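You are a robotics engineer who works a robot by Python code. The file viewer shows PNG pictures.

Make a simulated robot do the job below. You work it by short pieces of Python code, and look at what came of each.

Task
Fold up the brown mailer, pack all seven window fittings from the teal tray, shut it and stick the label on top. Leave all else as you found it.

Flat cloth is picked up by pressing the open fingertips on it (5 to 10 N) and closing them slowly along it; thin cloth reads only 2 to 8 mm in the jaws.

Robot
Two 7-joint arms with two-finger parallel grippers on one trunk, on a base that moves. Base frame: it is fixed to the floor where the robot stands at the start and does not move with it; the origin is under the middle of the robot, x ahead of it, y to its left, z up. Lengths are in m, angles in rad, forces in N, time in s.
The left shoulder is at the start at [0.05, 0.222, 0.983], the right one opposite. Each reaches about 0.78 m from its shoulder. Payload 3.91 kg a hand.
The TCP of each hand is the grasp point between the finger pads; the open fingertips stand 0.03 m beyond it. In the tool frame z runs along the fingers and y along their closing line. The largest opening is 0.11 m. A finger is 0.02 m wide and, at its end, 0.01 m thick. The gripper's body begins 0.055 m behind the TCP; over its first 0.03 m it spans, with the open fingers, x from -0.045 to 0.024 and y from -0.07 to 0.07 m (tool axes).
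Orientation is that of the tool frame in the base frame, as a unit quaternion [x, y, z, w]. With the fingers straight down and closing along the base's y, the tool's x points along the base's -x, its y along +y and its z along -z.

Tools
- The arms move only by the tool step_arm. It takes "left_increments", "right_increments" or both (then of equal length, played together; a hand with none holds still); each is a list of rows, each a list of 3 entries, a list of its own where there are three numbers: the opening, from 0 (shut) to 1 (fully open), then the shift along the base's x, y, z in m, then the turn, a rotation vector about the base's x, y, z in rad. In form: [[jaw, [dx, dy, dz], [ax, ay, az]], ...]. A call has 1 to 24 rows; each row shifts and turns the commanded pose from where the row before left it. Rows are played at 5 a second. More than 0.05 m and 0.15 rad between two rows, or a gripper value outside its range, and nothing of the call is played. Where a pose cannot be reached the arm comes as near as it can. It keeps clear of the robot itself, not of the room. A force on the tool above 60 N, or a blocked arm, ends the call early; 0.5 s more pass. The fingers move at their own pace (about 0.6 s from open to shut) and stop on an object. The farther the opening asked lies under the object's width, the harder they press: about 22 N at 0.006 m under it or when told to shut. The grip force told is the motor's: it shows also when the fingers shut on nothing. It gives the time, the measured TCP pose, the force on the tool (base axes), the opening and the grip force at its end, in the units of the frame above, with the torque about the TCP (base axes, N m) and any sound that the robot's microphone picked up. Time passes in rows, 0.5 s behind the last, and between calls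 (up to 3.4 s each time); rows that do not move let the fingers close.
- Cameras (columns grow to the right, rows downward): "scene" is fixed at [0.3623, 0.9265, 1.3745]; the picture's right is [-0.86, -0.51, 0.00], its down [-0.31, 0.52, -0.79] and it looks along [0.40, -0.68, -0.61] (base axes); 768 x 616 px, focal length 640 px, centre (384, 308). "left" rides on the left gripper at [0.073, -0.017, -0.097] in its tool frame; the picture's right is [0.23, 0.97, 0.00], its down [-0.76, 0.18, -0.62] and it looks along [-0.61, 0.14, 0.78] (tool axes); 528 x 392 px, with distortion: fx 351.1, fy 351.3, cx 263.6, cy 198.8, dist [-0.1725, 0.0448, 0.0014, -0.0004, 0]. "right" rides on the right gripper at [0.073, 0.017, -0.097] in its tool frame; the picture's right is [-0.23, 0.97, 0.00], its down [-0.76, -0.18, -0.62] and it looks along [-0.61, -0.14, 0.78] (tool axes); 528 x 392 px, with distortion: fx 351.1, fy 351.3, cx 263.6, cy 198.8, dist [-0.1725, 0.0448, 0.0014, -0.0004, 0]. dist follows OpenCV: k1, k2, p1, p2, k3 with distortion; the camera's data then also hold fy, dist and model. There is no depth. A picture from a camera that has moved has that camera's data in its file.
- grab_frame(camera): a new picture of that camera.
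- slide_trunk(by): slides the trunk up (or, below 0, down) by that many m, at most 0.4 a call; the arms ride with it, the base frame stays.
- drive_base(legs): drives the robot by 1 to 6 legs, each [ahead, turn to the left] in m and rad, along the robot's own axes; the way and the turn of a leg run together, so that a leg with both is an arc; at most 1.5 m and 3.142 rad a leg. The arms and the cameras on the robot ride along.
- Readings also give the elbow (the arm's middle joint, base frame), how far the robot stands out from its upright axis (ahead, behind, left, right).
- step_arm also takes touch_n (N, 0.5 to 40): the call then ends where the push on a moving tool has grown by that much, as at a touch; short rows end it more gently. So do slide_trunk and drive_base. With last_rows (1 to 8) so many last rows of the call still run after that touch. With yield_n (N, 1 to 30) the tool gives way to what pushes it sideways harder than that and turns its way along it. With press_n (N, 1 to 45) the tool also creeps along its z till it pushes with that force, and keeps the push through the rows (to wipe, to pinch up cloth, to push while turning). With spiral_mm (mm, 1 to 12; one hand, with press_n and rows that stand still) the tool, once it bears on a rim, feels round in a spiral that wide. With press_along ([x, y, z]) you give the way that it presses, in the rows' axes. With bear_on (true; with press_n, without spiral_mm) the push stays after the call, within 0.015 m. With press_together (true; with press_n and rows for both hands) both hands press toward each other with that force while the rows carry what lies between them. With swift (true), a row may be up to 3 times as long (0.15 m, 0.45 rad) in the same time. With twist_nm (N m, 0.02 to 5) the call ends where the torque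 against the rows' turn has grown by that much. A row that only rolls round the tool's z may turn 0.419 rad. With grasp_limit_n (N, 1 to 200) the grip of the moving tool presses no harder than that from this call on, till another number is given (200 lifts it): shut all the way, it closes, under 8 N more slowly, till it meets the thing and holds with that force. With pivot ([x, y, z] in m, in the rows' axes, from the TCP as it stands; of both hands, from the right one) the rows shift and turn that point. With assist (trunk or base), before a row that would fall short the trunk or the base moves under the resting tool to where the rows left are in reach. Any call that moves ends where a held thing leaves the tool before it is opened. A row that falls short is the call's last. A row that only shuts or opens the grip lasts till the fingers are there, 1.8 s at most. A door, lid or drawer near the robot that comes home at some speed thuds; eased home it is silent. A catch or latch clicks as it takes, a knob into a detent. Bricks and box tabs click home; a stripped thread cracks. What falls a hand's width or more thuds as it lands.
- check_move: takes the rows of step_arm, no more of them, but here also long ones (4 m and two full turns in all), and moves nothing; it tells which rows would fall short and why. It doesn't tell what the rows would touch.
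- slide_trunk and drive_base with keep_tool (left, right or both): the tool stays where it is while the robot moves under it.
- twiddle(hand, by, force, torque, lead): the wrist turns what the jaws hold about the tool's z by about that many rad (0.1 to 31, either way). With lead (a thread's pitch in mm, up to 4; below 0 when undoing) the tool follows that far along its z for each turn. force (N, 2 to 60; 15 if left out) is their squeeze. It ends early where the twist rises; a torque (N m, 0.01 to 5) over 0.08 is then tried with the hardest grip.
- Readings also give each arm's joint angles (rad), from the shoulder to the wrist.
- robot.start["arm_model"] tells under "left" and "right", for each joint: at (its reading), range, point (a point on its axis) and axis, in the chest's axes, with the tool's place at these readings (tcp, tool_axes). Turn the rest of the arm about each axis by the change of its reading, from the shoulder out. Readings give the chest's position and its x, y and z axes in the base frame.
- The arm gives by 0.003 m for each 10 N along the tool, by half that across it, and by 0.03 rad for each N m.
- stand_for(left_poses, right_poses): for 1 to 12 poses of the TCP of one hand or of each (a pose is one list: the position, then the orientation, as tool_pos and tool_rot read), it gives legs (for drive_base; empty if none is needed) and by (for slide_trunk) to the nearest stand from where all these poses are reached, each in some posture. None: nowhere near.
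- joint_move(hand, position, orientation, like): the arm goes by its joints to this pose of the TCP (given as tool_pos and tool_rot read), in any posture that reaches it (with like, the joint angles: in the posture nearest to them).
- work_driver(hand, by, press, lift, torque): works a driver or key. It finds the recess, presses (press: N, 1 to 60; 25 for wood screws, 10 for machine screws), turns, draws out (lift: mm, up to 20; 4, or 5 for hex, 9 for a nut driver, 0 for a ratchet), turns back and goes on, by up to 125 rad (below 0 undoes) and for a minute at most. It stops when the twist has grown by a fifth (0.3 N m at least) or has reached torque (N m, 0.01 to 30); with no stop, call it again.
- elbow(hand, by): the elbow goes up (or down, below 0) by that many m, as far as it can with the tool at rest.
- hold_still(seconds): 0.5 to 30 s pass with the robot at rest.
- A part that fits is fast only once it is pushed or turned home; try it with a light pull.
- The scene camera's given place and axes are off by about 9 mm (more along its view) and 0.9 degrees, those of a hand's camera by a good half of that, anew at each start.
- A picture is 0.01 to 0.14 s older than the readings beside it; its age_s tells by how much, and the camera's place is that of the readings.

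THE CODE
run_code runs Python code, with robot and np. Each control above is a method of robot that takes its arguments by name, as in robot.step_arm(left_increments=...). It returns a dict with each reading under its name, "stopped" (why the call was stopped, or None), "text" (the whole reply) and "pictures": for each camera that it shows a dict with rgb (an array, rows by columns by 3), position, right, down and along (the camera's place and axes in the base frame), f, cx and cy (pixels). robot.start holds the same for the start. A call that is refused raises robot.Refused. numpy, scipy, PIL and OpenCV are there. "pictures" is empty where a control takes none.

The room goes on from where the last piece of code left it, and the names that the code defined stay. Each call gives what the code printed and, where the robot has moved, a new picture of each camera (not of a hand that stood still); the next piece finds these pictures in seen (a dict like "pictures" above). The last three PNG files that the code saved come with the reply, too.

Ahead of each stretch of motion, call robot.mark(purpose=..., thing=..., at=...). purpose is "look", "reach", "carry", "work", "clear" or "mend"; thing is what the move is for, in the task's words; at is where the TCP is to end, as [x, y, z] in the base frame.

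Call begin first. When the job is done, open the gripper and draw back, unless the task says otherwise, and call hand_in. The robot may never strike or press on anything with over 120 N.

Request:
begin()

```text
The code runs in /workdir/runs/start0.
time_s: 0.0
left_tool_pos: [0.3352, 0.4084, 1.0206]
left_tool_rot: [0.0, 1.0, 0.001, 0.0]
left_ft_force: [0.2, 0.0, 0.8]
left_wrist_torque: [0.0, 0.01, -0.02]
left_finger_gap: 0.1101
left_grasp_force: 0.1
left_joint angles: [0.023, 2.075, 0.342, 1.735, 2.145, -1.805, 0.316]
left_elbow: [0.0662, 0.4801, 1.1342]
right_tool_pos: [0.4026, 0.024, 0.9916]
right_tool_rot: [0.001, 1.0, -0.001, 0.0]
right_ft_force: [-0.2, 0.3, 0.5]
right_wrist_torque: [0.0, 0.01, 0.0]
right_finger_gap: 0.1099
right_grasp_force: 0.1
right_joint angles: [1.925, 0.122, -1.356, 1.396, -1.253, 1.871, -1.777]
right_elbow: [0.3264, -0.2394, 1.0889]
trunk travel left (down, up): [-0.225, 0.257]
robot x, y, heading: [0.001, 0.0015, 0.001]
stands out: [0.448, 0.293, 0.549, 0.302]
chest position: [-0.0, 0.0008, 0.983]
chest axes: [[1.0, 0.0, 0.0], [0.0, 1.0, 0.0], [0.0, 0.0, 1.0]]
at 0 s; pictures: scene, right, left
```

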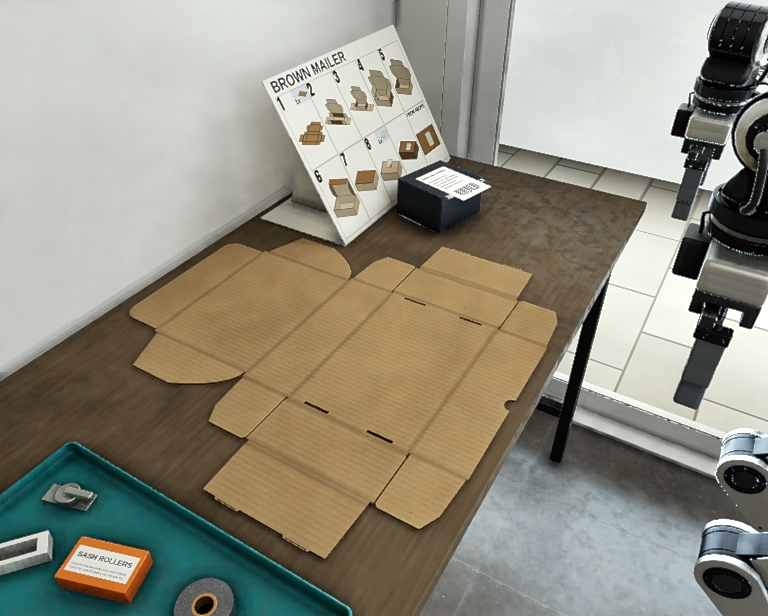

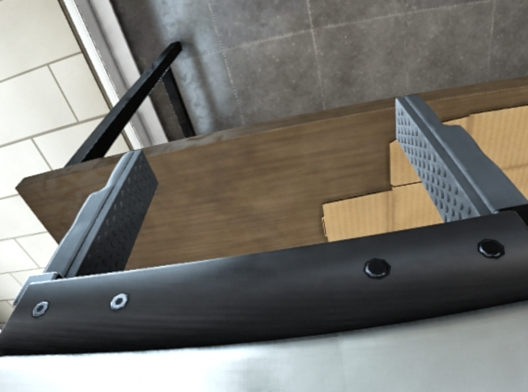

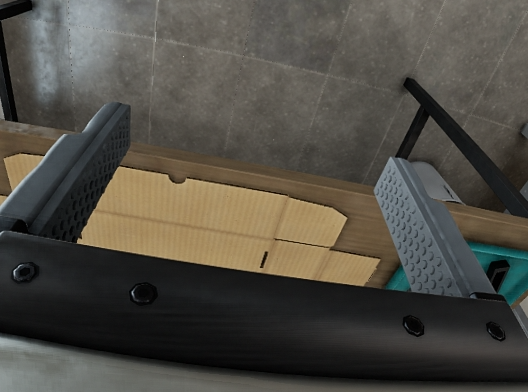

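```python
import json, os
from PIL import Image
print(robot.start.keys())
for k,v in robot.start.items():
    if k not in ('pictures','text'): print(k, v)
for c,p in robot.start['pictures'].items():
    print(c,{k:v for k,v in p.items() if k!='rgb'})
im=Image.fromarray(robot.start['pictures']['scene']['rgb'])
im.save('scene0.png')
im.crop((250,15,500,255)).resize((1250,1200),Image.LANCZOS).save('card.png')
print(os.listdir('.'))
print([m for m in dir(robot) if not m.startswith('_')])
```

```text
dict_keys(['stopped', 'text', 'time_s', 'left_tool_pos', 'left_tool_rot', 'left_ft_force', 'left_wrist_torque', 'left_finger_gap', 'left_grasp_force', 'left_joint angles', 'left_elbow', 'right_tool_pos', 'right_tool_rot', 'right_ft_force', 'right_wrist_torque', 'right_finger_gap', 'right_grasp_force', 'right_joint angles', 'right_elbow', 'trunk travel left (down, up)', 'robot x, y, heading', 'stands out', 'chest position', 'chest axes', 'pictures', 'arm_model'])
stopped None
time_s 0.0
left_tool_pos [0.3352, 0.4084, 1.0206]
left_tool_rot [0.0, 1.0, 0.001, 0.0]
left_ft_force [0.2, 0.0, 0.8]
left_wrist_torque [0.0, 0.01, -0.02]
left_finger_gap 0.1101
left_grasp_force 0.1
left_joint angles [0.023, 2.075, 0.342, 1.735, 2.145, -1.805, 0.316]
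left_elbow [0.0662, 0.4801, 1.1342]
right_tool_pos [0.4026, 0.024, 0.9916]
right_tool_rot [0.001, 1.0, -0.001, 0.0]
right_ft_force [-0.2, 0.3, 0.5]
right_wrist_torque [0.0, 0.01, 0.0]
right_finger_gap 0.1099
right_grasp_force 0.1
right_joint angles [1.925, 0.122, -1.356, 1.396, -1.253, 1.871, -1.777]
right_elbow [0.3264, -0.2394, 1.0889]
trunk travel left (down, up) [-0.225, 0.257]
robot x, y, heading [0.001, 0.0015, 0.001]
stands out [0.448, 0.293, 0.549, 0.302]
chest position [-0.0, 0.0008, 0.983]
chest axes [[1.0, 0.0, 0.0], [0.0, 1.0, 0.0], [0.0, 0.0, 1.0]]
arm_model {'left': {'at': [0.02234, 2.0752, 0.34296, 1.73433, 2.14449, -1.80537, 0.3166], 'range': [[-1.15192, 2.96706], [-0.40143, 2.56563], [-2.56563, 2.56563], [0.03491, 2.51327], [-2.86234, 2.86234], [-2.00713, 2.00713], [-3.00197, 3.00197]], 'point': [[0.05, 0.1578, 0.0], [0.05, 0.2222, 0.0], [0.049, 0.3004, 0.0431], [0.0655, 0.4795, 0.1501], [0.1535, 0.4684, 0.1821], [0.3345, 0.4091, 0.2276], [0.3345, 0.4091, 0.1726]], 'axis': [[0.0, -1.0, 0.0], [0.9998, 0.0, 0.0223], [0.0108, -0.8754, -0.4832], [0.3545, 0.4552, -0.8168], [-0.9243, 0.3028, -0.2324], [-0.3113, -0.9503, -0.0002], [-0.0001, -0.0002, 1.0]], 'slides': [False, False, False, False, False, False, False], 'tcp': [0.3345, 0.4091, 0.0376], 'tool_axes': [[-1.0, 0.0, -0.0001], [0.0, 1.0, 0.0002], [0.0001, 0.0002, -1.0]]}, 'right': {'at': [1.92527, 0.12165, -1.35664, 1.39696, -1.2535, 1.87152, -1.77762], 'range': [[-1.15192, 2.96706], [-0.40143, 2.56563], [-2.56563, 2.56563], [0.03491, 2.51327], [-2.86234, 2.86234], [-2.00713, 2.00713], [-3.00197, 3.00197]], 'point': [[0.05, -0.1578, 0.0], [0.05, -0.2222, 0.0], [0.1331, -0.2331, 0.0308], [0.3278, -0.2389, 0.1074], [0.3642, -0.1586, 0.1406], [0.403, 0.0244, 0.1987], [0.4029, 0.0244, 0.1437]], 'axis': [[0.0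, -1.0, 0.0], [0.3472, 0.0, -0.9378], [0.9309, -0.1213, 0.3446], [-0.3634, -0.2109, 0.9074], [0.1978, 0.9344, 0.2964], [-0.9783, 0.2071, 0.0001], [-0.0001, 0.0001, -1.0]], 'slides': [False, False, False, False, False, False, False], 'tcp': [0.4029, 0.0244, 0.0087], 'tool_axes': [[-1.0, 0.0018, 0.0001], [0.0018, 1.0, 0.0001], [-0.0001, 0.0001, -1.0]]}}
scene {'position': array([0.3623, 0.9265, 1.3745]), 'right': array([-0.8621, -0.5067,  0.    ]), 'down': array([-0.3083,  0.5246, -0.7936]), 'along': array([ 0.4021, -0.6842, -0.6085]), 'f': 640.1, 'cx': 384.0, 'cy': 308.0, 'age_s': 0.018}
right {'position': array([0.3296, 0.0414, 1.0901]), 'right': array([2.295e-01, 9.733e-01, 6.000e-04]), 'down': array([ 0.761 , -0.1799,  0.6232]), 'along': array([ 0.6068, -0.1426, -0.782 ]), 'f': 351.1, 'cx': 263.6, 'cy': 198.8, 'fy': 351.3, 'dist': array([-0.1725,  0.0448,  0.0014, -0.0004,  0.    ]), 'model': 'radial', 'age_s': 0.038}
left {'position': array([0.2618, 0.3925, 1.1172]), 'right': array([-2.276e-01,  9.737e-01,  6.000e-04]), 'down': array([0.7612, 0.1774, 0.6238]), 'along': array([ 0.6073,  0.1425, -0.7816]), 'f': 351.1, 'cx': 263.6, 'cy': 198.8, 'fy': 351.3, 'dist': array([-0.1725,  0.0448,  0.0014, -0.0004,  0.    ]), 'model': 'radial', 'age_s': 0.022}
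['now.json', '.link', '.new', '.mark', '.shown', 'scene0.png', 'card.png', 'printed.txt', 'pics']
['Refused', 'start']
at 0 s; pictures: scene0.png, card.png
```

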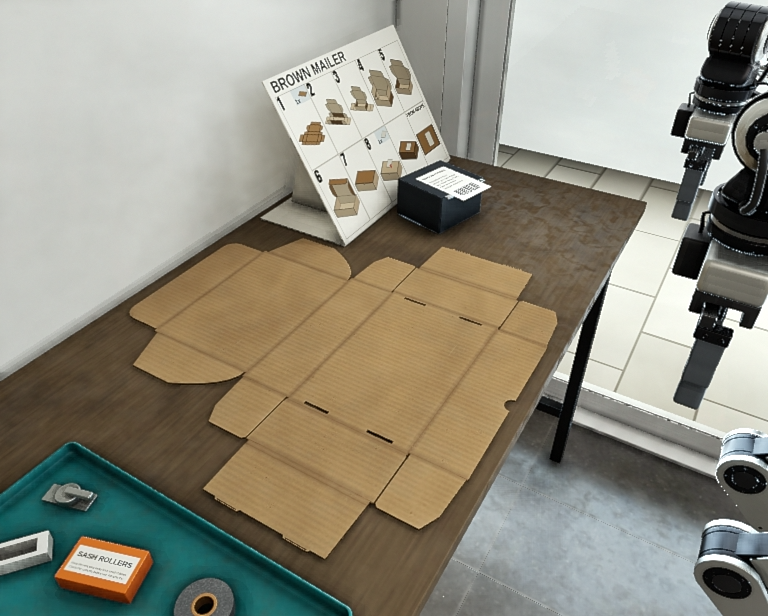

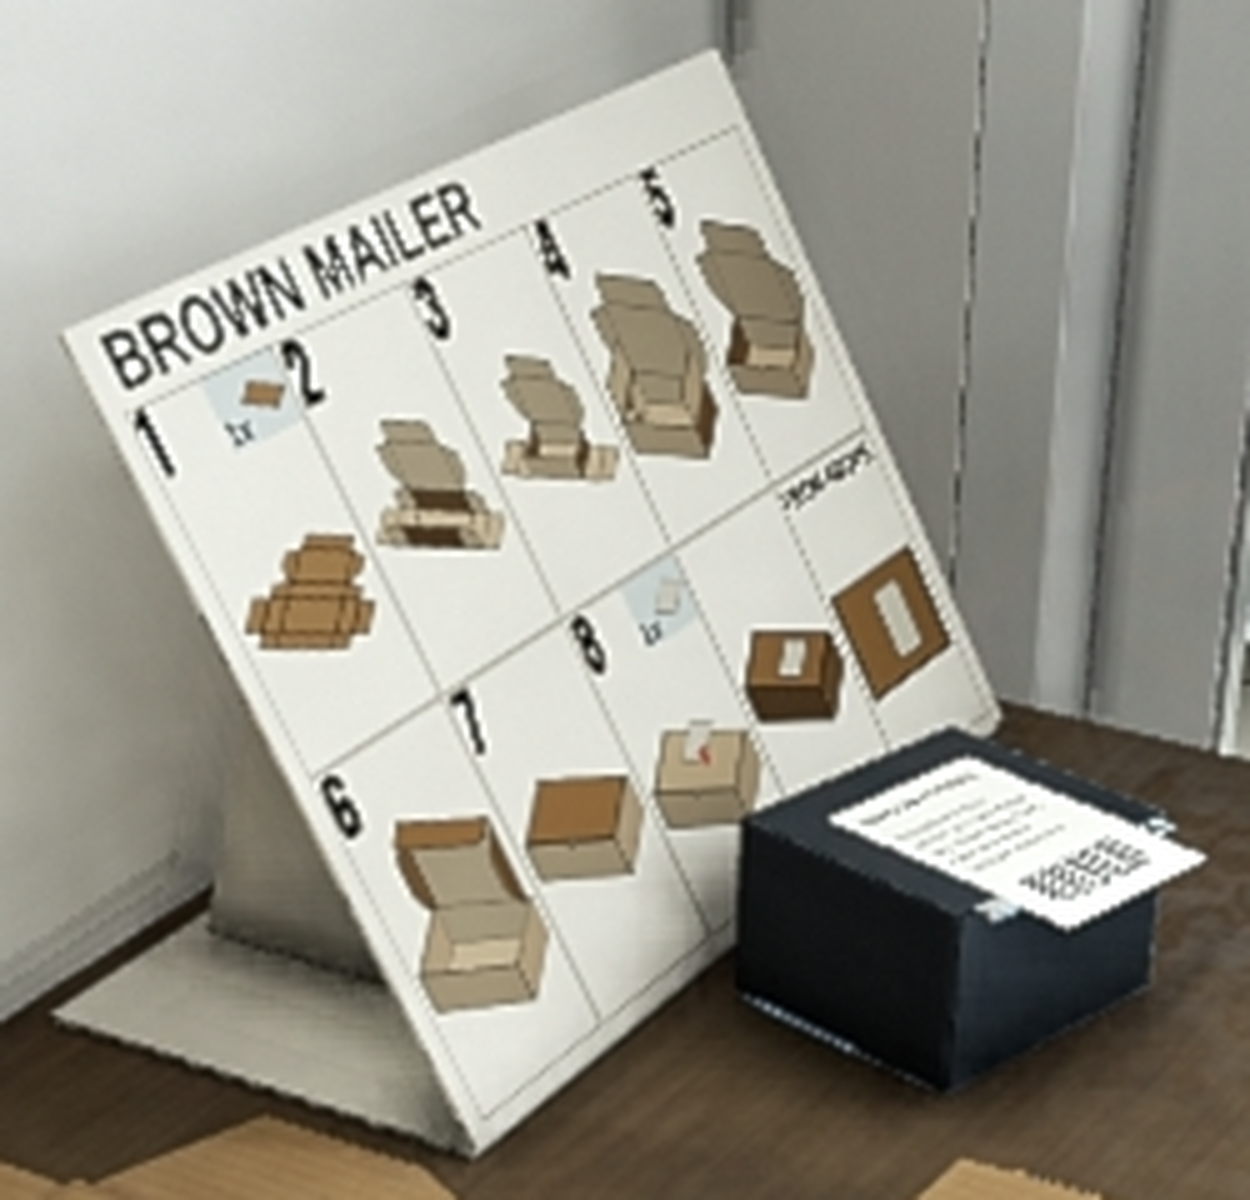

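```python
import cv2
from scipy.spatial.transform import Rotation as Rot
def ray(p,u,v):
    if 'dist' in p:
        K=np.array([[p['f'],0,p['cx']],[0,p['fy'],p['cy']],[0,0,1.]])
        xy=cv2.undistortPointsIter(np.array([[[u,v]]],float),K,np.array(p['dist'],float),None,None,(3,50,1e-9))[0,0]
    else:
        xy=np.array([(u-p['cx'])/p['f'],(v-p['cy'])/p['f']])
    d=np.array(p['along'])+xy[0]*np.array(p['right'])+xy[1]*np.array(p['down'])
    return np.array(p['position'],float),d/np.linalg.norm(d)
def onz(p,u,v,z):
    o,d=ray(p,u,v); return o+d*(z-o[2])/d[2]
def proj(p,X):
    X=np.atleast_2d(np.array(X,float))-np.array(p['position'])
    c=np.stack([X@p['right'],X@p['down'],X@p['along']],1)
    x=c[:,0]/c[:,2]; y=c[:,1]/c[:,2]
    if 'dist' in p:
        k1,k2,p1,p2,k3=p['dist']; r2=x*x+y*y; f=1+k1*r2+k2*r2*r2+k3*r2**3
        x,y=x*f+2*p1*x*y+p2*(r2+2*x*x), y*f+p1*(r2+2*y*y)+2*p2*x*y
        return np.stack([p['f']*x+p['cx'],p['fy']*y+p['cy']],1)
    return np.stack([p['f']*x+p['cx'],p['f']*y+p['cy']],1)
def tri(*obs):
    A=np.zeros((3,3));b=np.zeros(3);rs=[]
    for p,u,v in obs:
        o,d=ray(p,u,v);M=np.eye(3)-np.outer(d,d);A+=M;b+=M@o;rs.append((o,M))
    X=np.linalg.solve(A,b)
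    return X,[round(float(np.linalg.norm(M@(X-o))),4) for o,M in rs]
from PIL import ImageDraw
def zoom(p,box,s,name,grid=20):
    im=Image.fromarray(p['rgb']).crop(box); im=im.resize((im.width*s,im.height*s),Image.BICUBIC)
    d=ImageDraw.Draw(im)
    if grid:
        for u in range((box[0]//grid+1)*grid,box[2],grid):
            x=(u-box[0]+.5)*s; d.line([(x,0),(x,8)],fill=(255,0,0)); d.text((x+2,8),str(u),fill=(255,0,0))
        for v in range((box[1]//grid+1)*grid,box[3],grid):
            y=(v-box[1]+.5)*s; d.line([(0,y),(8,y)],fill=(255,0,0)); d.text((10,y-4),str(v),fill=(255,0,0))
        for u in range((box[0]//grid+1)*grid,box[2],grid):
            for v in range((box[1]//grid+1)*grid,box[3],grid):
                x=(u-box[0]+.5)*s;y=(v-box[1]+.5)*s; d.ellipse([x-1,y-1,x+1,y+1],fill=(255,0,0))
    im.save(name)
P0=robot.start['pictures']
np.set_printoptions(precision=4,suppress=True)
zoom(P0['scene'],(120,225,570,570),3,'a.png')
zoom(P0['left'],(0,120,528,320),3,'b.png')
zoom(P0['right'],(260,80,528,260),5,'c.png')
```

```text
at 0 s; pictures: a.png, b.png, c.png
```

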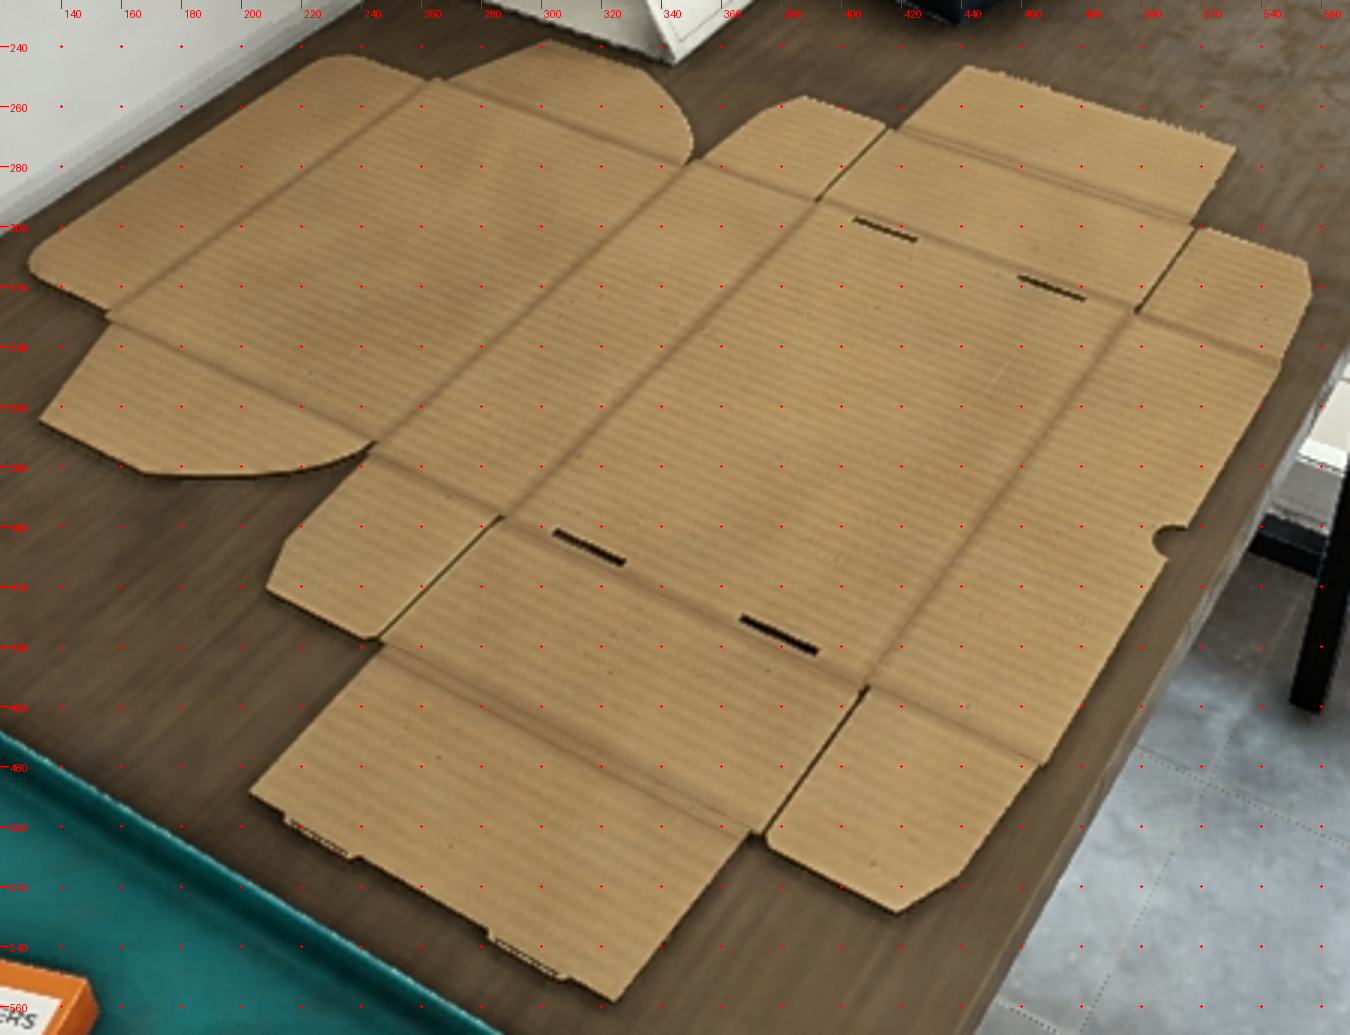

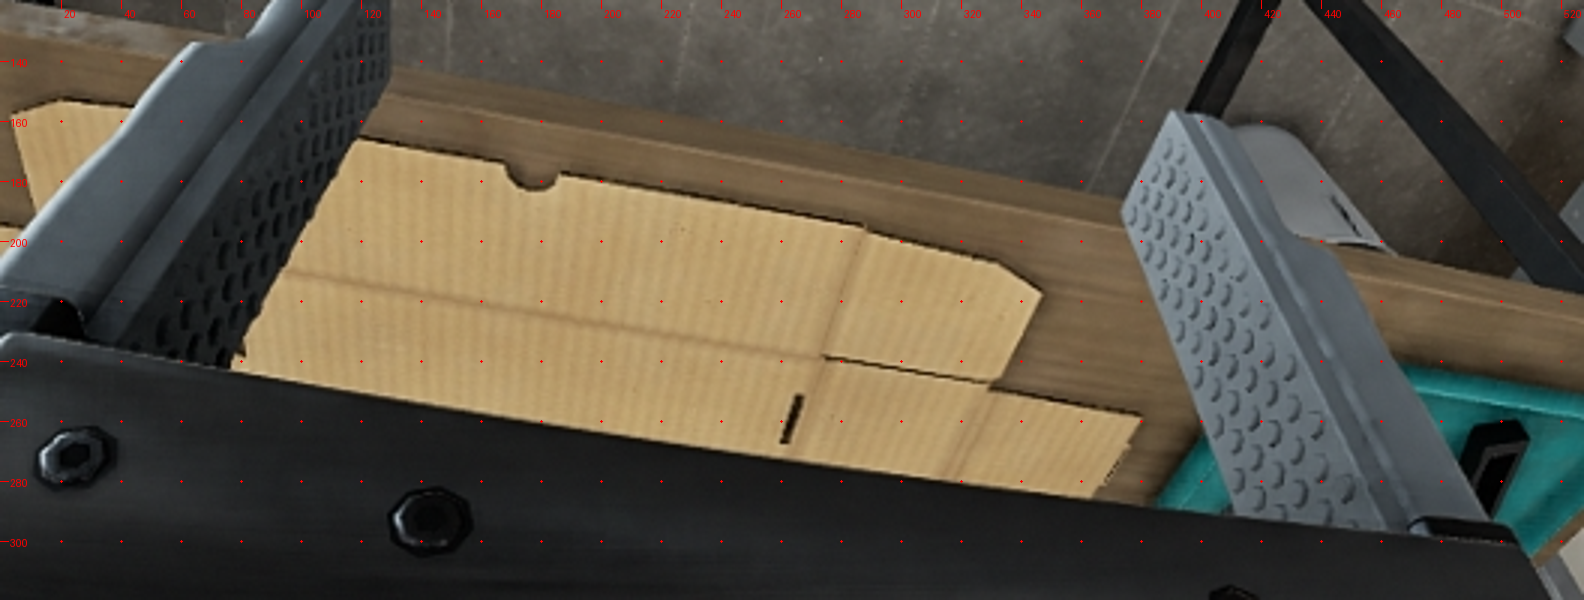

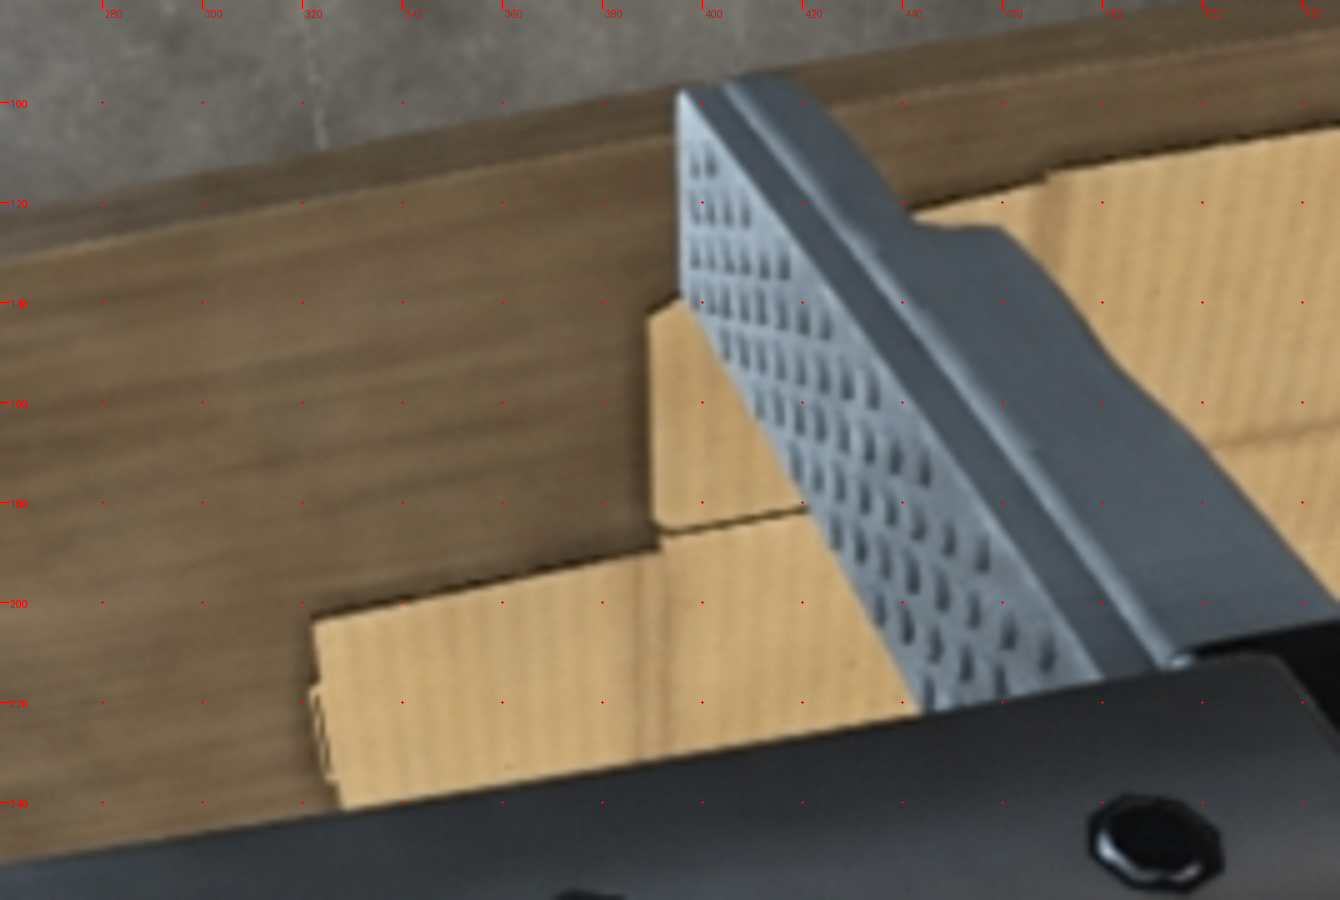

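```python
S=P0['scene'];Lc=P0['left'];Rc=P0['right']
def A(x,y): return (120+x/3-.5,225+y/3-.5)
def B(x,y): return (x/3-.5,120+y/3-.5)
def C(x,y): return (260+x/5-.5,80+y/5-.5)
pairs={'FLear tip':(A(897,912),B(1042,294)),'FLear ch':(A(961,875),B(1000,263)),'FL top':(A(1045,767),B(866,227)),
'FL base':(A(868,686),B(822,356)),'slot a':(A(817,652),B(800,394)),'slot b':(A(741,618),B(784,443)),'Linner corner':(A(615,1001),B(1142,415)),
'notch l':(A(1167,560),B(559,172)),'notch r':(A(1187,526),B(505,162)),'FRear tip':(A(1306,259),B(11,115)),'FRear ch':(A(1312,295),B(60,100))}
for k,(a,b) in pairs.items(): print(k,tri((S,*a),(Lc,*b)))
pairs={'Rinner corner':(A(1237,148),C(313,622)),'FRear tip':(A(1306,259),C(648,317)),'FR top':(A(1283,360),C(1047,175)),'Rtop':(A(1190,222),C(662,548))}
for k,(a,b) in pairs.items(): print(k,tri((S,*a),(Rc,*b)))
print(tri((Lc,*B(11,115)),(Rc,*C(648,317))))
```

```text
FLear tip (array([0.5311, 0.5673, 0.7778]), [0.0, 0.0])
FLear ch (array([0.5182, 0.5428, 0.7784]), [0.0, 0.0])
FL top (array([0.5129, 0.4829, 0.7769]), [0.0007, 0.0007])
FL base (array([0.5889, 0.4833, 0.7775]), [0.0004, 0.0004])
slot a (array([0.6145, 0.4792, 0.7785]), [0.0005, 0.0005])
slot b (array([0.65  , 0.4796, 0.7789]), [0.0005, 0.0005])
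Linner corner (array([0.5962, 0.6465, 0.7776]), [0.0012, 0.0012])
notch l (array([0.5138, 0.3573, 0.7757]), [0.0015, 0.0015])
notch r (array([0.5132, 0.3356, 0.7769]), [0.0012, 0.0012])
FRear tip (array([0.5296, 0.1302, 0.781 ]), [0.0027, 0.0027])
FRear ch (array([0.5187, 0.1532, 0.7787]), [0.0032, 0.0032])
Rinner corner (array([0.5952, 0.0488, 0.776 ]), [0.0009, 0.0009])
FRear tip (array([0.5296, 0.1281, 0.7769]), [0.0006, 0.0006])
FR top (array([0.5126, 0.2123, 0.7785]), [0.0001, 0.0001])
Rtop (array([0.5911, 0.13  , 0.7781]), [0.0003, 0.0003])
(array([0.5304, 0.1277, 0.7805]), [0.002, 0.002])
at 0 s; pictures: none, as the robot has not moved
```

```python
def rectify(p,z,xr,yr,res,name,grid=0.05):
    xs=np.arange(xr[1],xr[0],-res); ys=np.arange(yr[1],yr[0],-res)
    X,Y=np.meshgrid(xs,ys,indexing='ij')
    pts=np.stack([X.ravel(),Y.ravel(),np.full(X.size,z)],1)
    uv=proj(p,pts).astype(np.float32)
    dep=(pts-np.array(p['position']))@p['along']
    c=pts-np.array(p['position']); r=np.hypot(c@p['right'],c@p['down'])/np.maximum(dep,1e-6)
    uv[(dep<=0)|(r>1.3)]=-10
    out=cv2.remap(np.ascontiguousarray(p['rgb']),uv[:,0].reshape(X.shape),uv[:,1].reshape(X.shape),cv2.INTER_CUBIC)
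    im=Image.fromarray(out); d=ImageDraw.Draw(im)
    gx=np.arange(np.ceil(xr[0]/grid)*grid,xr[1],grid); gy=np.arange(np.ceil(yr[0]/grid)*grid,yr[1],grid)
    for x in gx:
        r=(xr[1]-x)/res; d.text((2,r-5),'%.2f'%x,fill=(255,0,0))
        for y in gy:
            c=(yr[1]-y)/res; d.line([(c-3,r),(c+3,r)],fill=(255,0,0)); d.line([(c,r-3),(c,r+3)],fill=(255,0,0))
    for y in gy: d.text(((yr[1]-y)/res-10,2),'%.2f'%y,fill=(255,0,0))
    im.save(name); return im
rectify(S,0.778,(0.45,1.15),(-0.05,0.75),0.0006,'a.png')
rectify(S,0.778,(0.4,1.2),(-0.45,1.05),0.001,'b.png')
pts={'base FL':A(868,686),'base FR':A(1137,312),'base BL':A(500,517),'base BR':A(818,200),'lid hinge L':A(374,443),'lid hinge R':A(692,160),'lid end L':A(107,316),'lid end R':A(436,79),
'Lwall top F':A(762,835),'Lwall top B':A(380,639),'Linner F':A(615,1001),'Linner B':A(249,792),'Rinner F':A(1237,148),'Rinner B':A(966,66),'Rtop F':A(1190,222),'Rtop B':A(895,129),
'dustL far':A(39,422),'dustL 2':A(143,472),'tuck L':A(28,268),'tuck mid':A(180,157),'tuck R':A(355,56),'dustR far':A(549,39),'dustR 2':A(645,70),'BLear':A(266,589),'BLear2':A(286,541),'BLear3':A(368,639),
'tab1':A(284,821),'tab2':A(350,858),'tab3':A(489,938),'tab4':A(562,980),'slotBL1':A(554,532),'slotBL2':A(625,563),'slotFL1':A(741,618),'slotFL2':A(817,652),'slotBR1':A(853,219),'slotBR2':A(917,240),'slotFR1':A(1018,277),'slotFR2':A(1085,299),'FL top':A(1045,767),'FR top':A(1283,360)}
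for k,a in pts.items(): print(k,onz(S,*a,0.778))
```

```text
base FL [0.5883 0.484  0.778 ]
base FR [0.5863 0.2132 0.778 ]
base BL [0.7699 0.4833 0.778 ]
base BR [0.7675 0.2114 0.778 ]
lid hinge L [0.8474 0.4749 0.778 ]
lid hinge R [0.8451 0.214  0.778 ]
lid end L [1.0191 0.4712 0.778 ]
lid end R [1.0171 0.2201 0.778 ]
Lwall top F [0.5885 0.5643 0.778 ]
Lwall top B [0.7698 0.5628 0.778 ]
Linner F [0.5972 0.6459 0.778 ]
Linner B [0.7634 0.6451 0.778 ]
Rinner F [0.5935 0.0528 0.778 ]
Rinner B [0.7593 0.0522 0.778 ]
Rtop F [0.5909 0.1302 0.778 ]
Rtop B [0.7641 0.1314 0.778 ]
dustL far [0.9886 0.5417 0.778 ]
dustL 2 [0.9235 0.5413 0.778 ]
tuck L [1.082 0.464 0.778]
tuck mid [1.0872 0.353  0.778 ]
tuck R [1.0741 0.2244 0.778 ]
dustR far [0.9871 0.151  0.778 ]
dustR 2 [0.9184 0.1508 0.778 ]
BLear [0.8282 0.5658 0.778 ]
BLear2 [0.8399 0.5409 0.778 ]
BLear3 [0.774  0.5652 0.778 ]
tab1 [0.7433 0.6482 0.778 ]
tab2 [0.7118 0.6481 0.778 ]
tab3 [0.6486 0.6485 0.778 ]
tab4 [0.6172 0.6487 0.778 ]
slotBL1 [0.7445 0.4787 0.778 ]
slotBL2 [0.7081 0.4782 0.778 ]
slotFL1 [0.6499 0.4794 0.778 ]
slotFL2 [0.6142 0.4792 0.778 ]
slotBR1 [0.7434 0.2168 0.778 ]
slotBR2 [0.7062 0.216  0.778 ]
slotFR1 [0.6484 0.2176 0.778 ]
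slotFR2 [0.6123 0.2168 0.778 ]
FL top [0.512  0.4842 0.778 ]
FR top [0.5126 0.2117 0.778 ]
at 0 s; pictures: a.png, b.png
```

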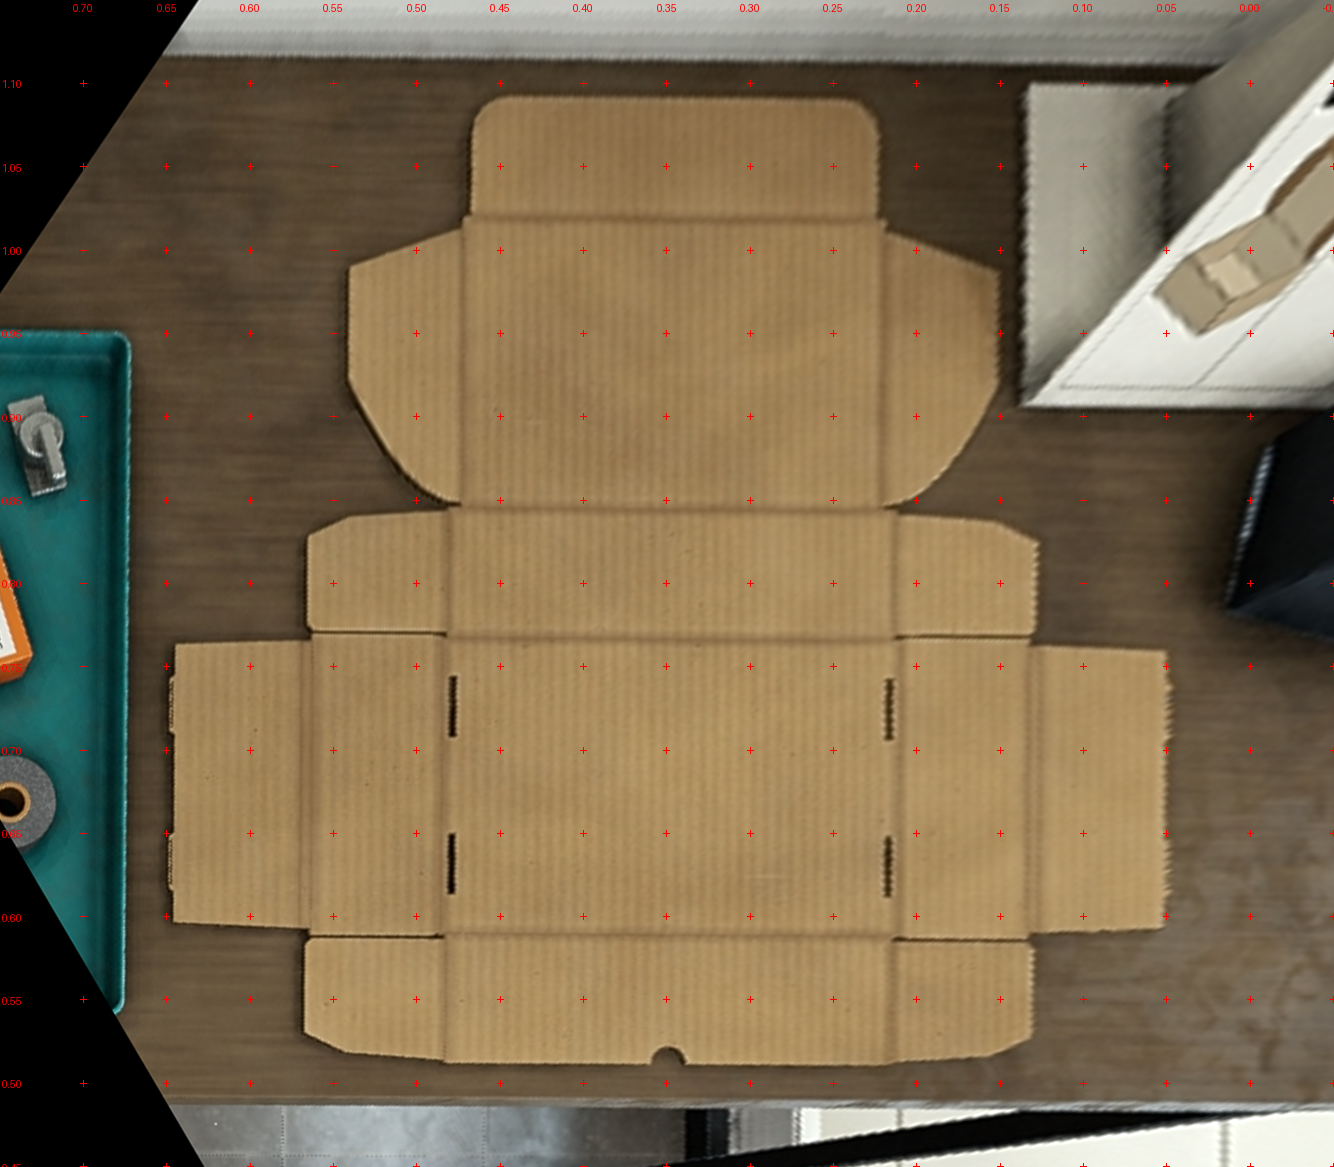

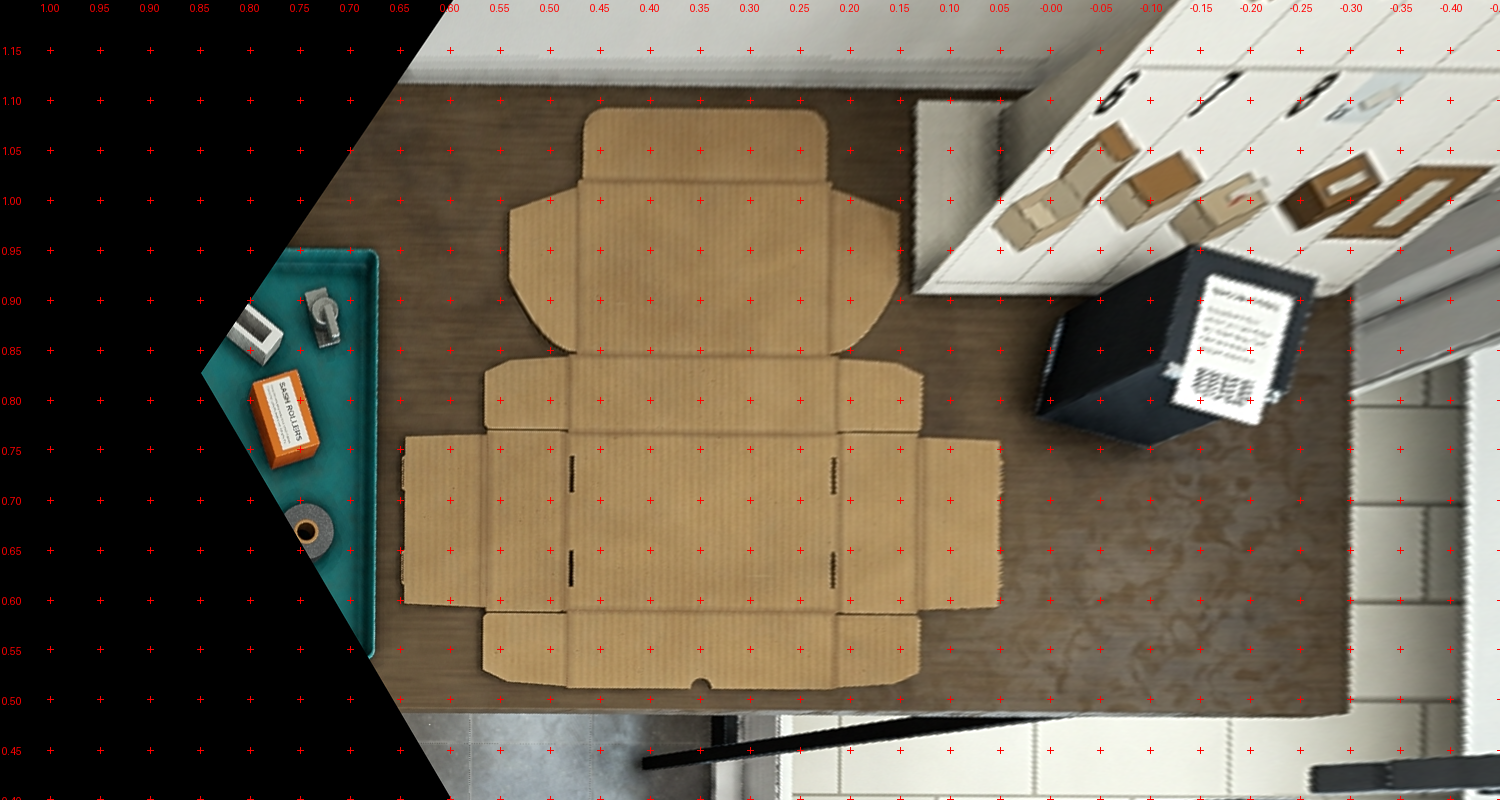

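```python
fr=[robot.grab_frame(camera='scene') for i in range(6)]
print(fr[0].keys())
avg=np.mean([f['pictures']['scene']['rgb'].astype(float) for f in fr],0).astype(np.uint8)
S2=dict(S);S2['rgb']=avg
zoom(S2,(0,430,360,616),4,'a.png',0)
zoom(S2,(560,0,768,616),2,'b.png',0)
# card rectified
src=np.float32([[263,81],[393,25],[450,159],[345,245]]);dst=np.float32([[0,0],[1400,0],[1400,900],[0,900]])
Image.fromarray(cv2.warpPerspective(avg,cv2.getPerspectiveTransform(src,dst),(1400,900),flags=cv2.INTER_CUBIC)).save('c.png')
```

```text
dict_keys(['stopped', 'text', 'taken', 'pictures'])
at 0 s; pictures: a.png, b.png, c.png
```

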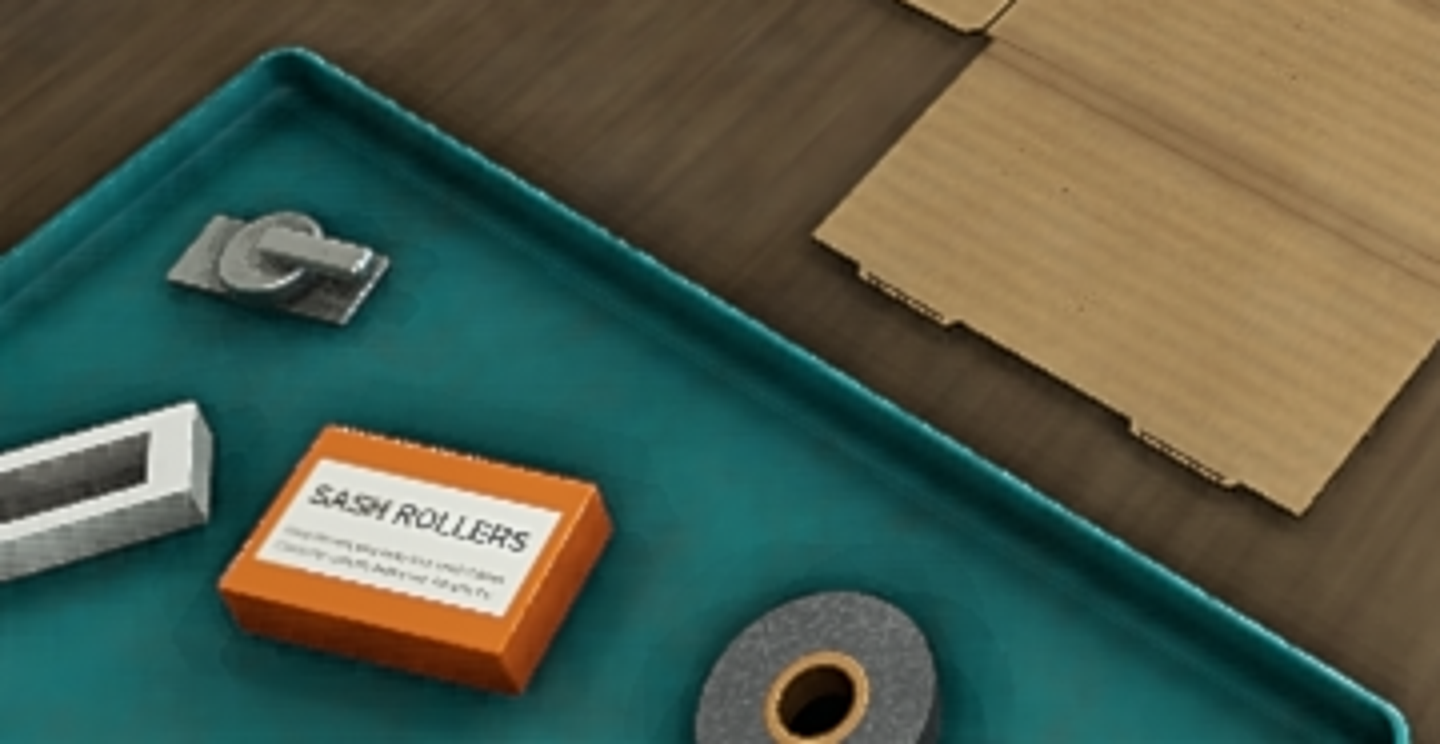

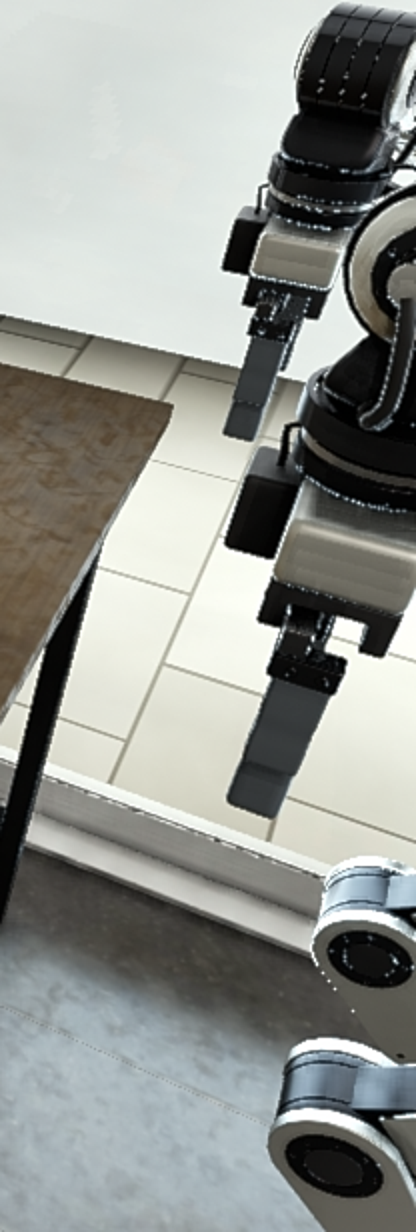

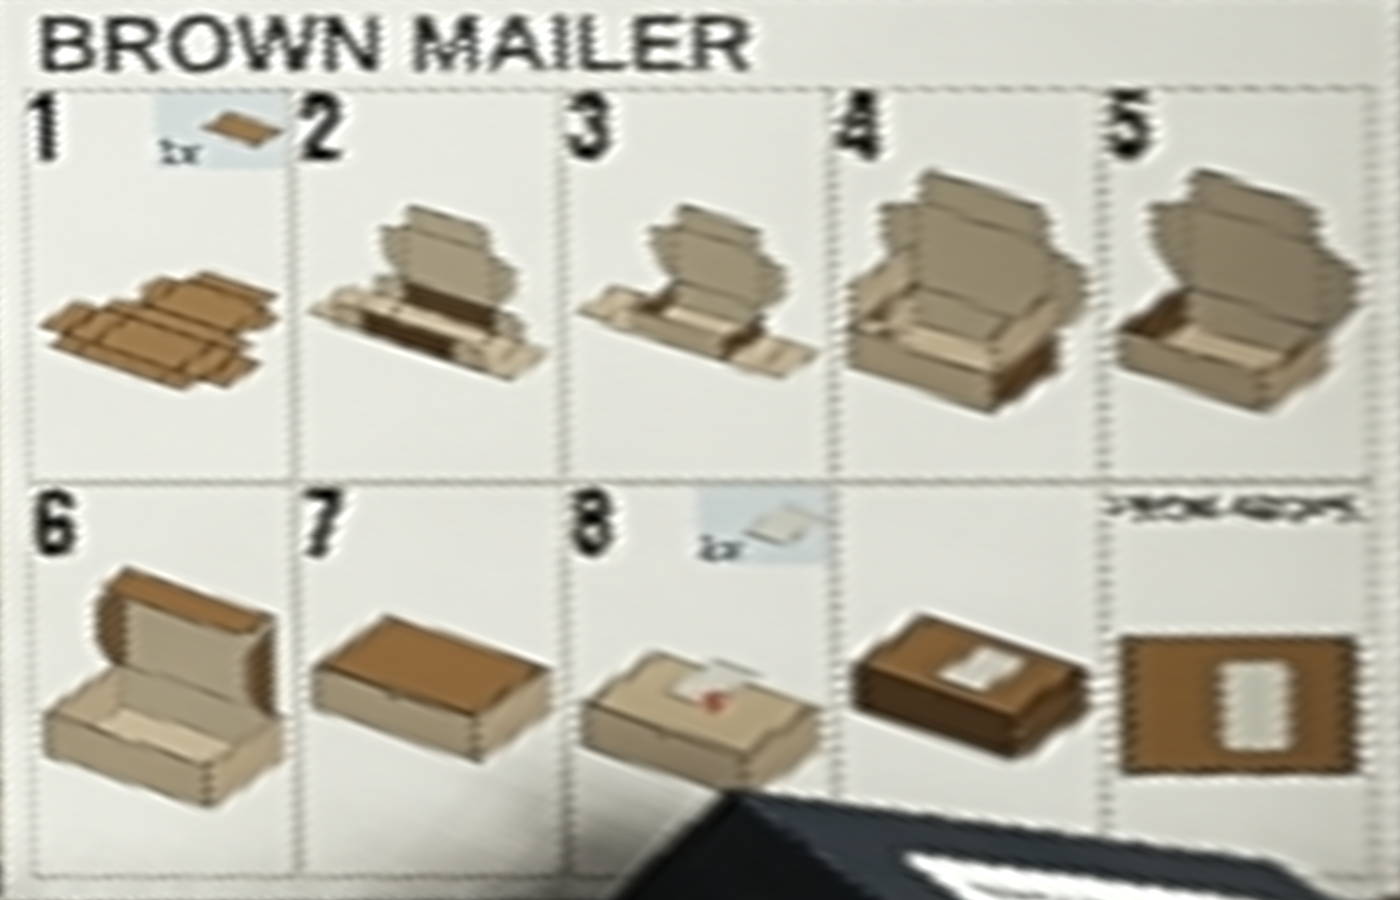

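```python
from scipy.optimize import least_squares
from scipy.spatial.transform import Slerp
AM=robot.start['arm_model']
def fk(h,q,chest=(0,0,0),yaw=0):
    m=AM[h];T=np.eye(4);pts=[]
    for i in range(7):
        p=np.array(m['point'][i]);a=np.array(m['axis'][i]);a=a/np.linalg.norm(a)
        pts.append(T[:3,:3]@p+T[:3,3])
        R=Rot.from_rotvec(a*(q[i]-m['at'][i])).as_matrix();M=np.eye(4);M[:3,:3]=R;M[:3,3]=p-R@p;T=T@M
    Rz=Rot.from_euler('z',yaw).as_matrix();c=np.array(chest)
    return Rz@(T[:3,:3]@m['tcp']+T[:3,3])+c, Rz@T[:3,:3]@np.array(m['tool_axes']).T, np.array(pts)@Rz.T+c
def ik(h,pos,R,q0,chest,yaw=0,w=0.01):
    lo,hi=np.array(AM[h]['range']).T
    R=R.as_matrix() if hasattr(R,'as_matrix') else R
    def f(q):
        p,M,_=fk(h,q,chest,yaw)
        return np.r_[(p-pos)*5,Rot.from_matrix(M@R.T).as_rotvec(),w*(q-q0)]
    s=least_squares(f,np.clip(q0,lo+.021,hi-.021),bounds=(lo+.02,hi-.02))
    return s.x,np.linalg.norm(s.fun[:3])/5,np.linalg.norm(s.fun[3:6])
D=np.deg2rad
R0=Rot.from_quat([0,1,0,0])
def rx(a): return Rot.from_euler('x',a,degrees=True)
def ry(a): return Rot.from_euler('y',a,degrees=True)
def rz(a): return Rot.from_euler('z',a,degrees=True)
def axes(z,y):
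    z=np.array(z,float);z/=np.linalg.norm(z);y=np.array(y,float);y-=z*(y@z);y/=np.linalg.norm(y)
    return Rot.from_matrix(np.stack([np.cross(y,z),y,z],1))
ZT=0.775
tests={'L flap':('left',[0.94,0.52,ZT],ry(-28)*rx(-5)*R0),'L flap45':('left',[0.935,0.53,ZT+.04],rx(-55)*ry(-25)*R0),
'L lid90':('left',[0.768,0.52,ZT+.175],axes([0,-1,-.3],[1,0,0])),'L lid120':('left',[0.68,0.52,ZT+.15],axes([0.1,-1,-.3],[.87,0,.5])),
'R hold':('right',[0.68,0.348,ZT],ry(-40)*R0),'L front':('left',[0.53,0.42,ZT],rz(-90)*R0),'R front':('right',[0.53,0.28,ZT],rz(90)*R0),
'L side':('left',[0.68,0.63,ZT],R0),'R side':('right',[0.68,0.07,ZT],R0),'R hold v':('right',[0.68,0.3,ZT],R0)}
for bx,hz in [(0.24,0.983),(0.24,1.06),(0.24,1.13)]:
    print(bx,hz)
    for k,(h,tip,R) in tests.items():
        q,e,er=ik(h,np.array(tip)-R.apply([0,0,.03]),R,np.array(AM[h]['at']),(bx,0.348,hz))
        print('  ',k,q.round(2),round(e,3),round(er,2),fk(h,q,(bx,.348,hz))[2][3].round(2))
```

```text
0.24 0.983
   L flap [-1.13  2.55  0.82  1.42  1.72 -0.56  0.76] 0.069 0.18 [0.53 0.73 1.08]
   L flap45 [-1.13  2.53  0.74  1.24  2.84 -0.49  0.19] 0.046 0.27 [0.52 0.73 1.08]
   L lid90 [-1.13  2.17  1.16  1.42  2.84 -1.12 -1.36] 0.019 0.22 [0.46 0.81 1.05]
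   L lid120 [ 0.61  0.74 -0.07  1.77  2.01 -1.51 -1.34] 0.0 0.0 [0.43 0.77 0.81]
   R hold [ 1.63  0.26 -1.76  2.06 -2.28  1.57 -1.28] 0.0 0.0 [0.58 0.07 1.  ]
   L front [-1.13  2.55  1.21  2.32  1.77 -1.19  0.06] 0.015 0.07 [0.53 0.72 1.09]
   R front [ 1.58  0.53 -1.53  2.26 -1.54  1.6  -2.98] 0.0 0.0 [ 0.56 -0.01  0.99]
   L side [-0.79  2.4   0.5   1.8   2.08 -1.05  0.62] 0.0 0.0 [0.46 0.76 1.13]
   R side [ 1.61  1.03 -1.58  1.81 -1.55  1.59 -2.36] 0.0 0.0 [ 0.46 -0.12  0.99]
   R hold v [ 1.61  0.39 -1.58  1.65 -1.54  1.58 -1.88] 0.0 0.0 [0.57 0.03 0.99]
0.24 1.06
   L flap [-1.13  2.55  0.66  1.5   1.63 -0.38  0.89] 0.102 0.18 [0.53 0.73 1.15]
   L flap45 [-1.13  2.55  0.61  1.37  2.84 -0.29  0.2 ] 0.074 0.36 [0.53 0.73 1.15]
   L lid90 [-1.13  2.14  0.99  1.53  2.84 -0.98 -1.48] 0.03 0.3 [0.45 0.81 1.12]
   L lid120 [ 0.43  0.72 -0.07  1.74  1.97 -1.47 -1.54] 0.0 0.0 [0.4  0.76 0.86]
   R hold [ 1.48  0.23 -1.9   1.99 -2.48  1.5  -1.22] 0.0 0.0 [0.58 0.08 1.03]
   L front [-1.13  2.55  0.91  2.35  1.55 -0.91  0.08] 0.035 0.13 [0.53 0.72 1.16]
   R front [ 1.54  0.51 -1.79  2.23 -1.74  1.4  -2.97] 0.0 0.0 [ 0.56 -0.    1.05]
   L side [-0.98  2.43  0.49  1.78  1.96 -0.88  0.68] 0.0 0.0 [0.49 0.76 1.17]
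   R side [ 1.49  1.01 -1.68  1.78 -1.65  1.41 -2.36] 0.0 0.0 [ 0.46 -0.12  1.04]
   R hold v [ 1.49  0.38 -1.68  1.62 -1.66  1.44 -1.89] 0.0 0.0 [0.57 0.03 1.03]
0.24 1.13
   L flap [-1.13  2.55  0.54  1.57  1.49 -0.27  1.05] 0.142 0.18 [0.53 0.73 1.22]
   L flap45 [-1.13  2.55  0.36  1.44  0.88  0.39  2.2 ] 0.118 0.24 [0.52 0.73 1.22]
   L lid90 [-1.13  2.15  0.85  1.6   2.84 -0.84 -1.57] 0.045 0.37 [0.45 0.81 1.19]
   L lid120 [ 0.31  0.68 -0.1   1.65  1.93 -1.45 -1.73] 0.0 0.0 [0.38 0.75 0.91]
   R hold [ 1.34  0.2  -2.    1.86 -2.63  1.42 -1.17] 0.0 0.0 [0.58 0.08 1.06]
   L front [-1.13  2.55  0.68  2.34  1.36 -0.68  0.1 ] 0.067 0.2 [0.53 0.73 1.22]
   R front [ 1.48  0.45 -2.    2.14 -1.91  1.23 -2.95] 0.0 0.0 [0.56 0.01 1.1 ]
   L side [-1.13  2.55  0.38  1.71  1.98 -0.65  0.68] 0.002 0.01 [0.52 0.73 1.22]
   R side [ 1.38  0.96 -1.76  1.7  -1.73  1.24 -2.36] 0.0 0.0 [ 0.47 -0.11  1.09]
   R hold v [ 1.38  0.34 -1.76  1.54 -1.75  1.32 -1.9 ] 0.0 0.0 [0.57 0.04 1.07]
at 0 s; pictures: none, as the robot has not moved
```

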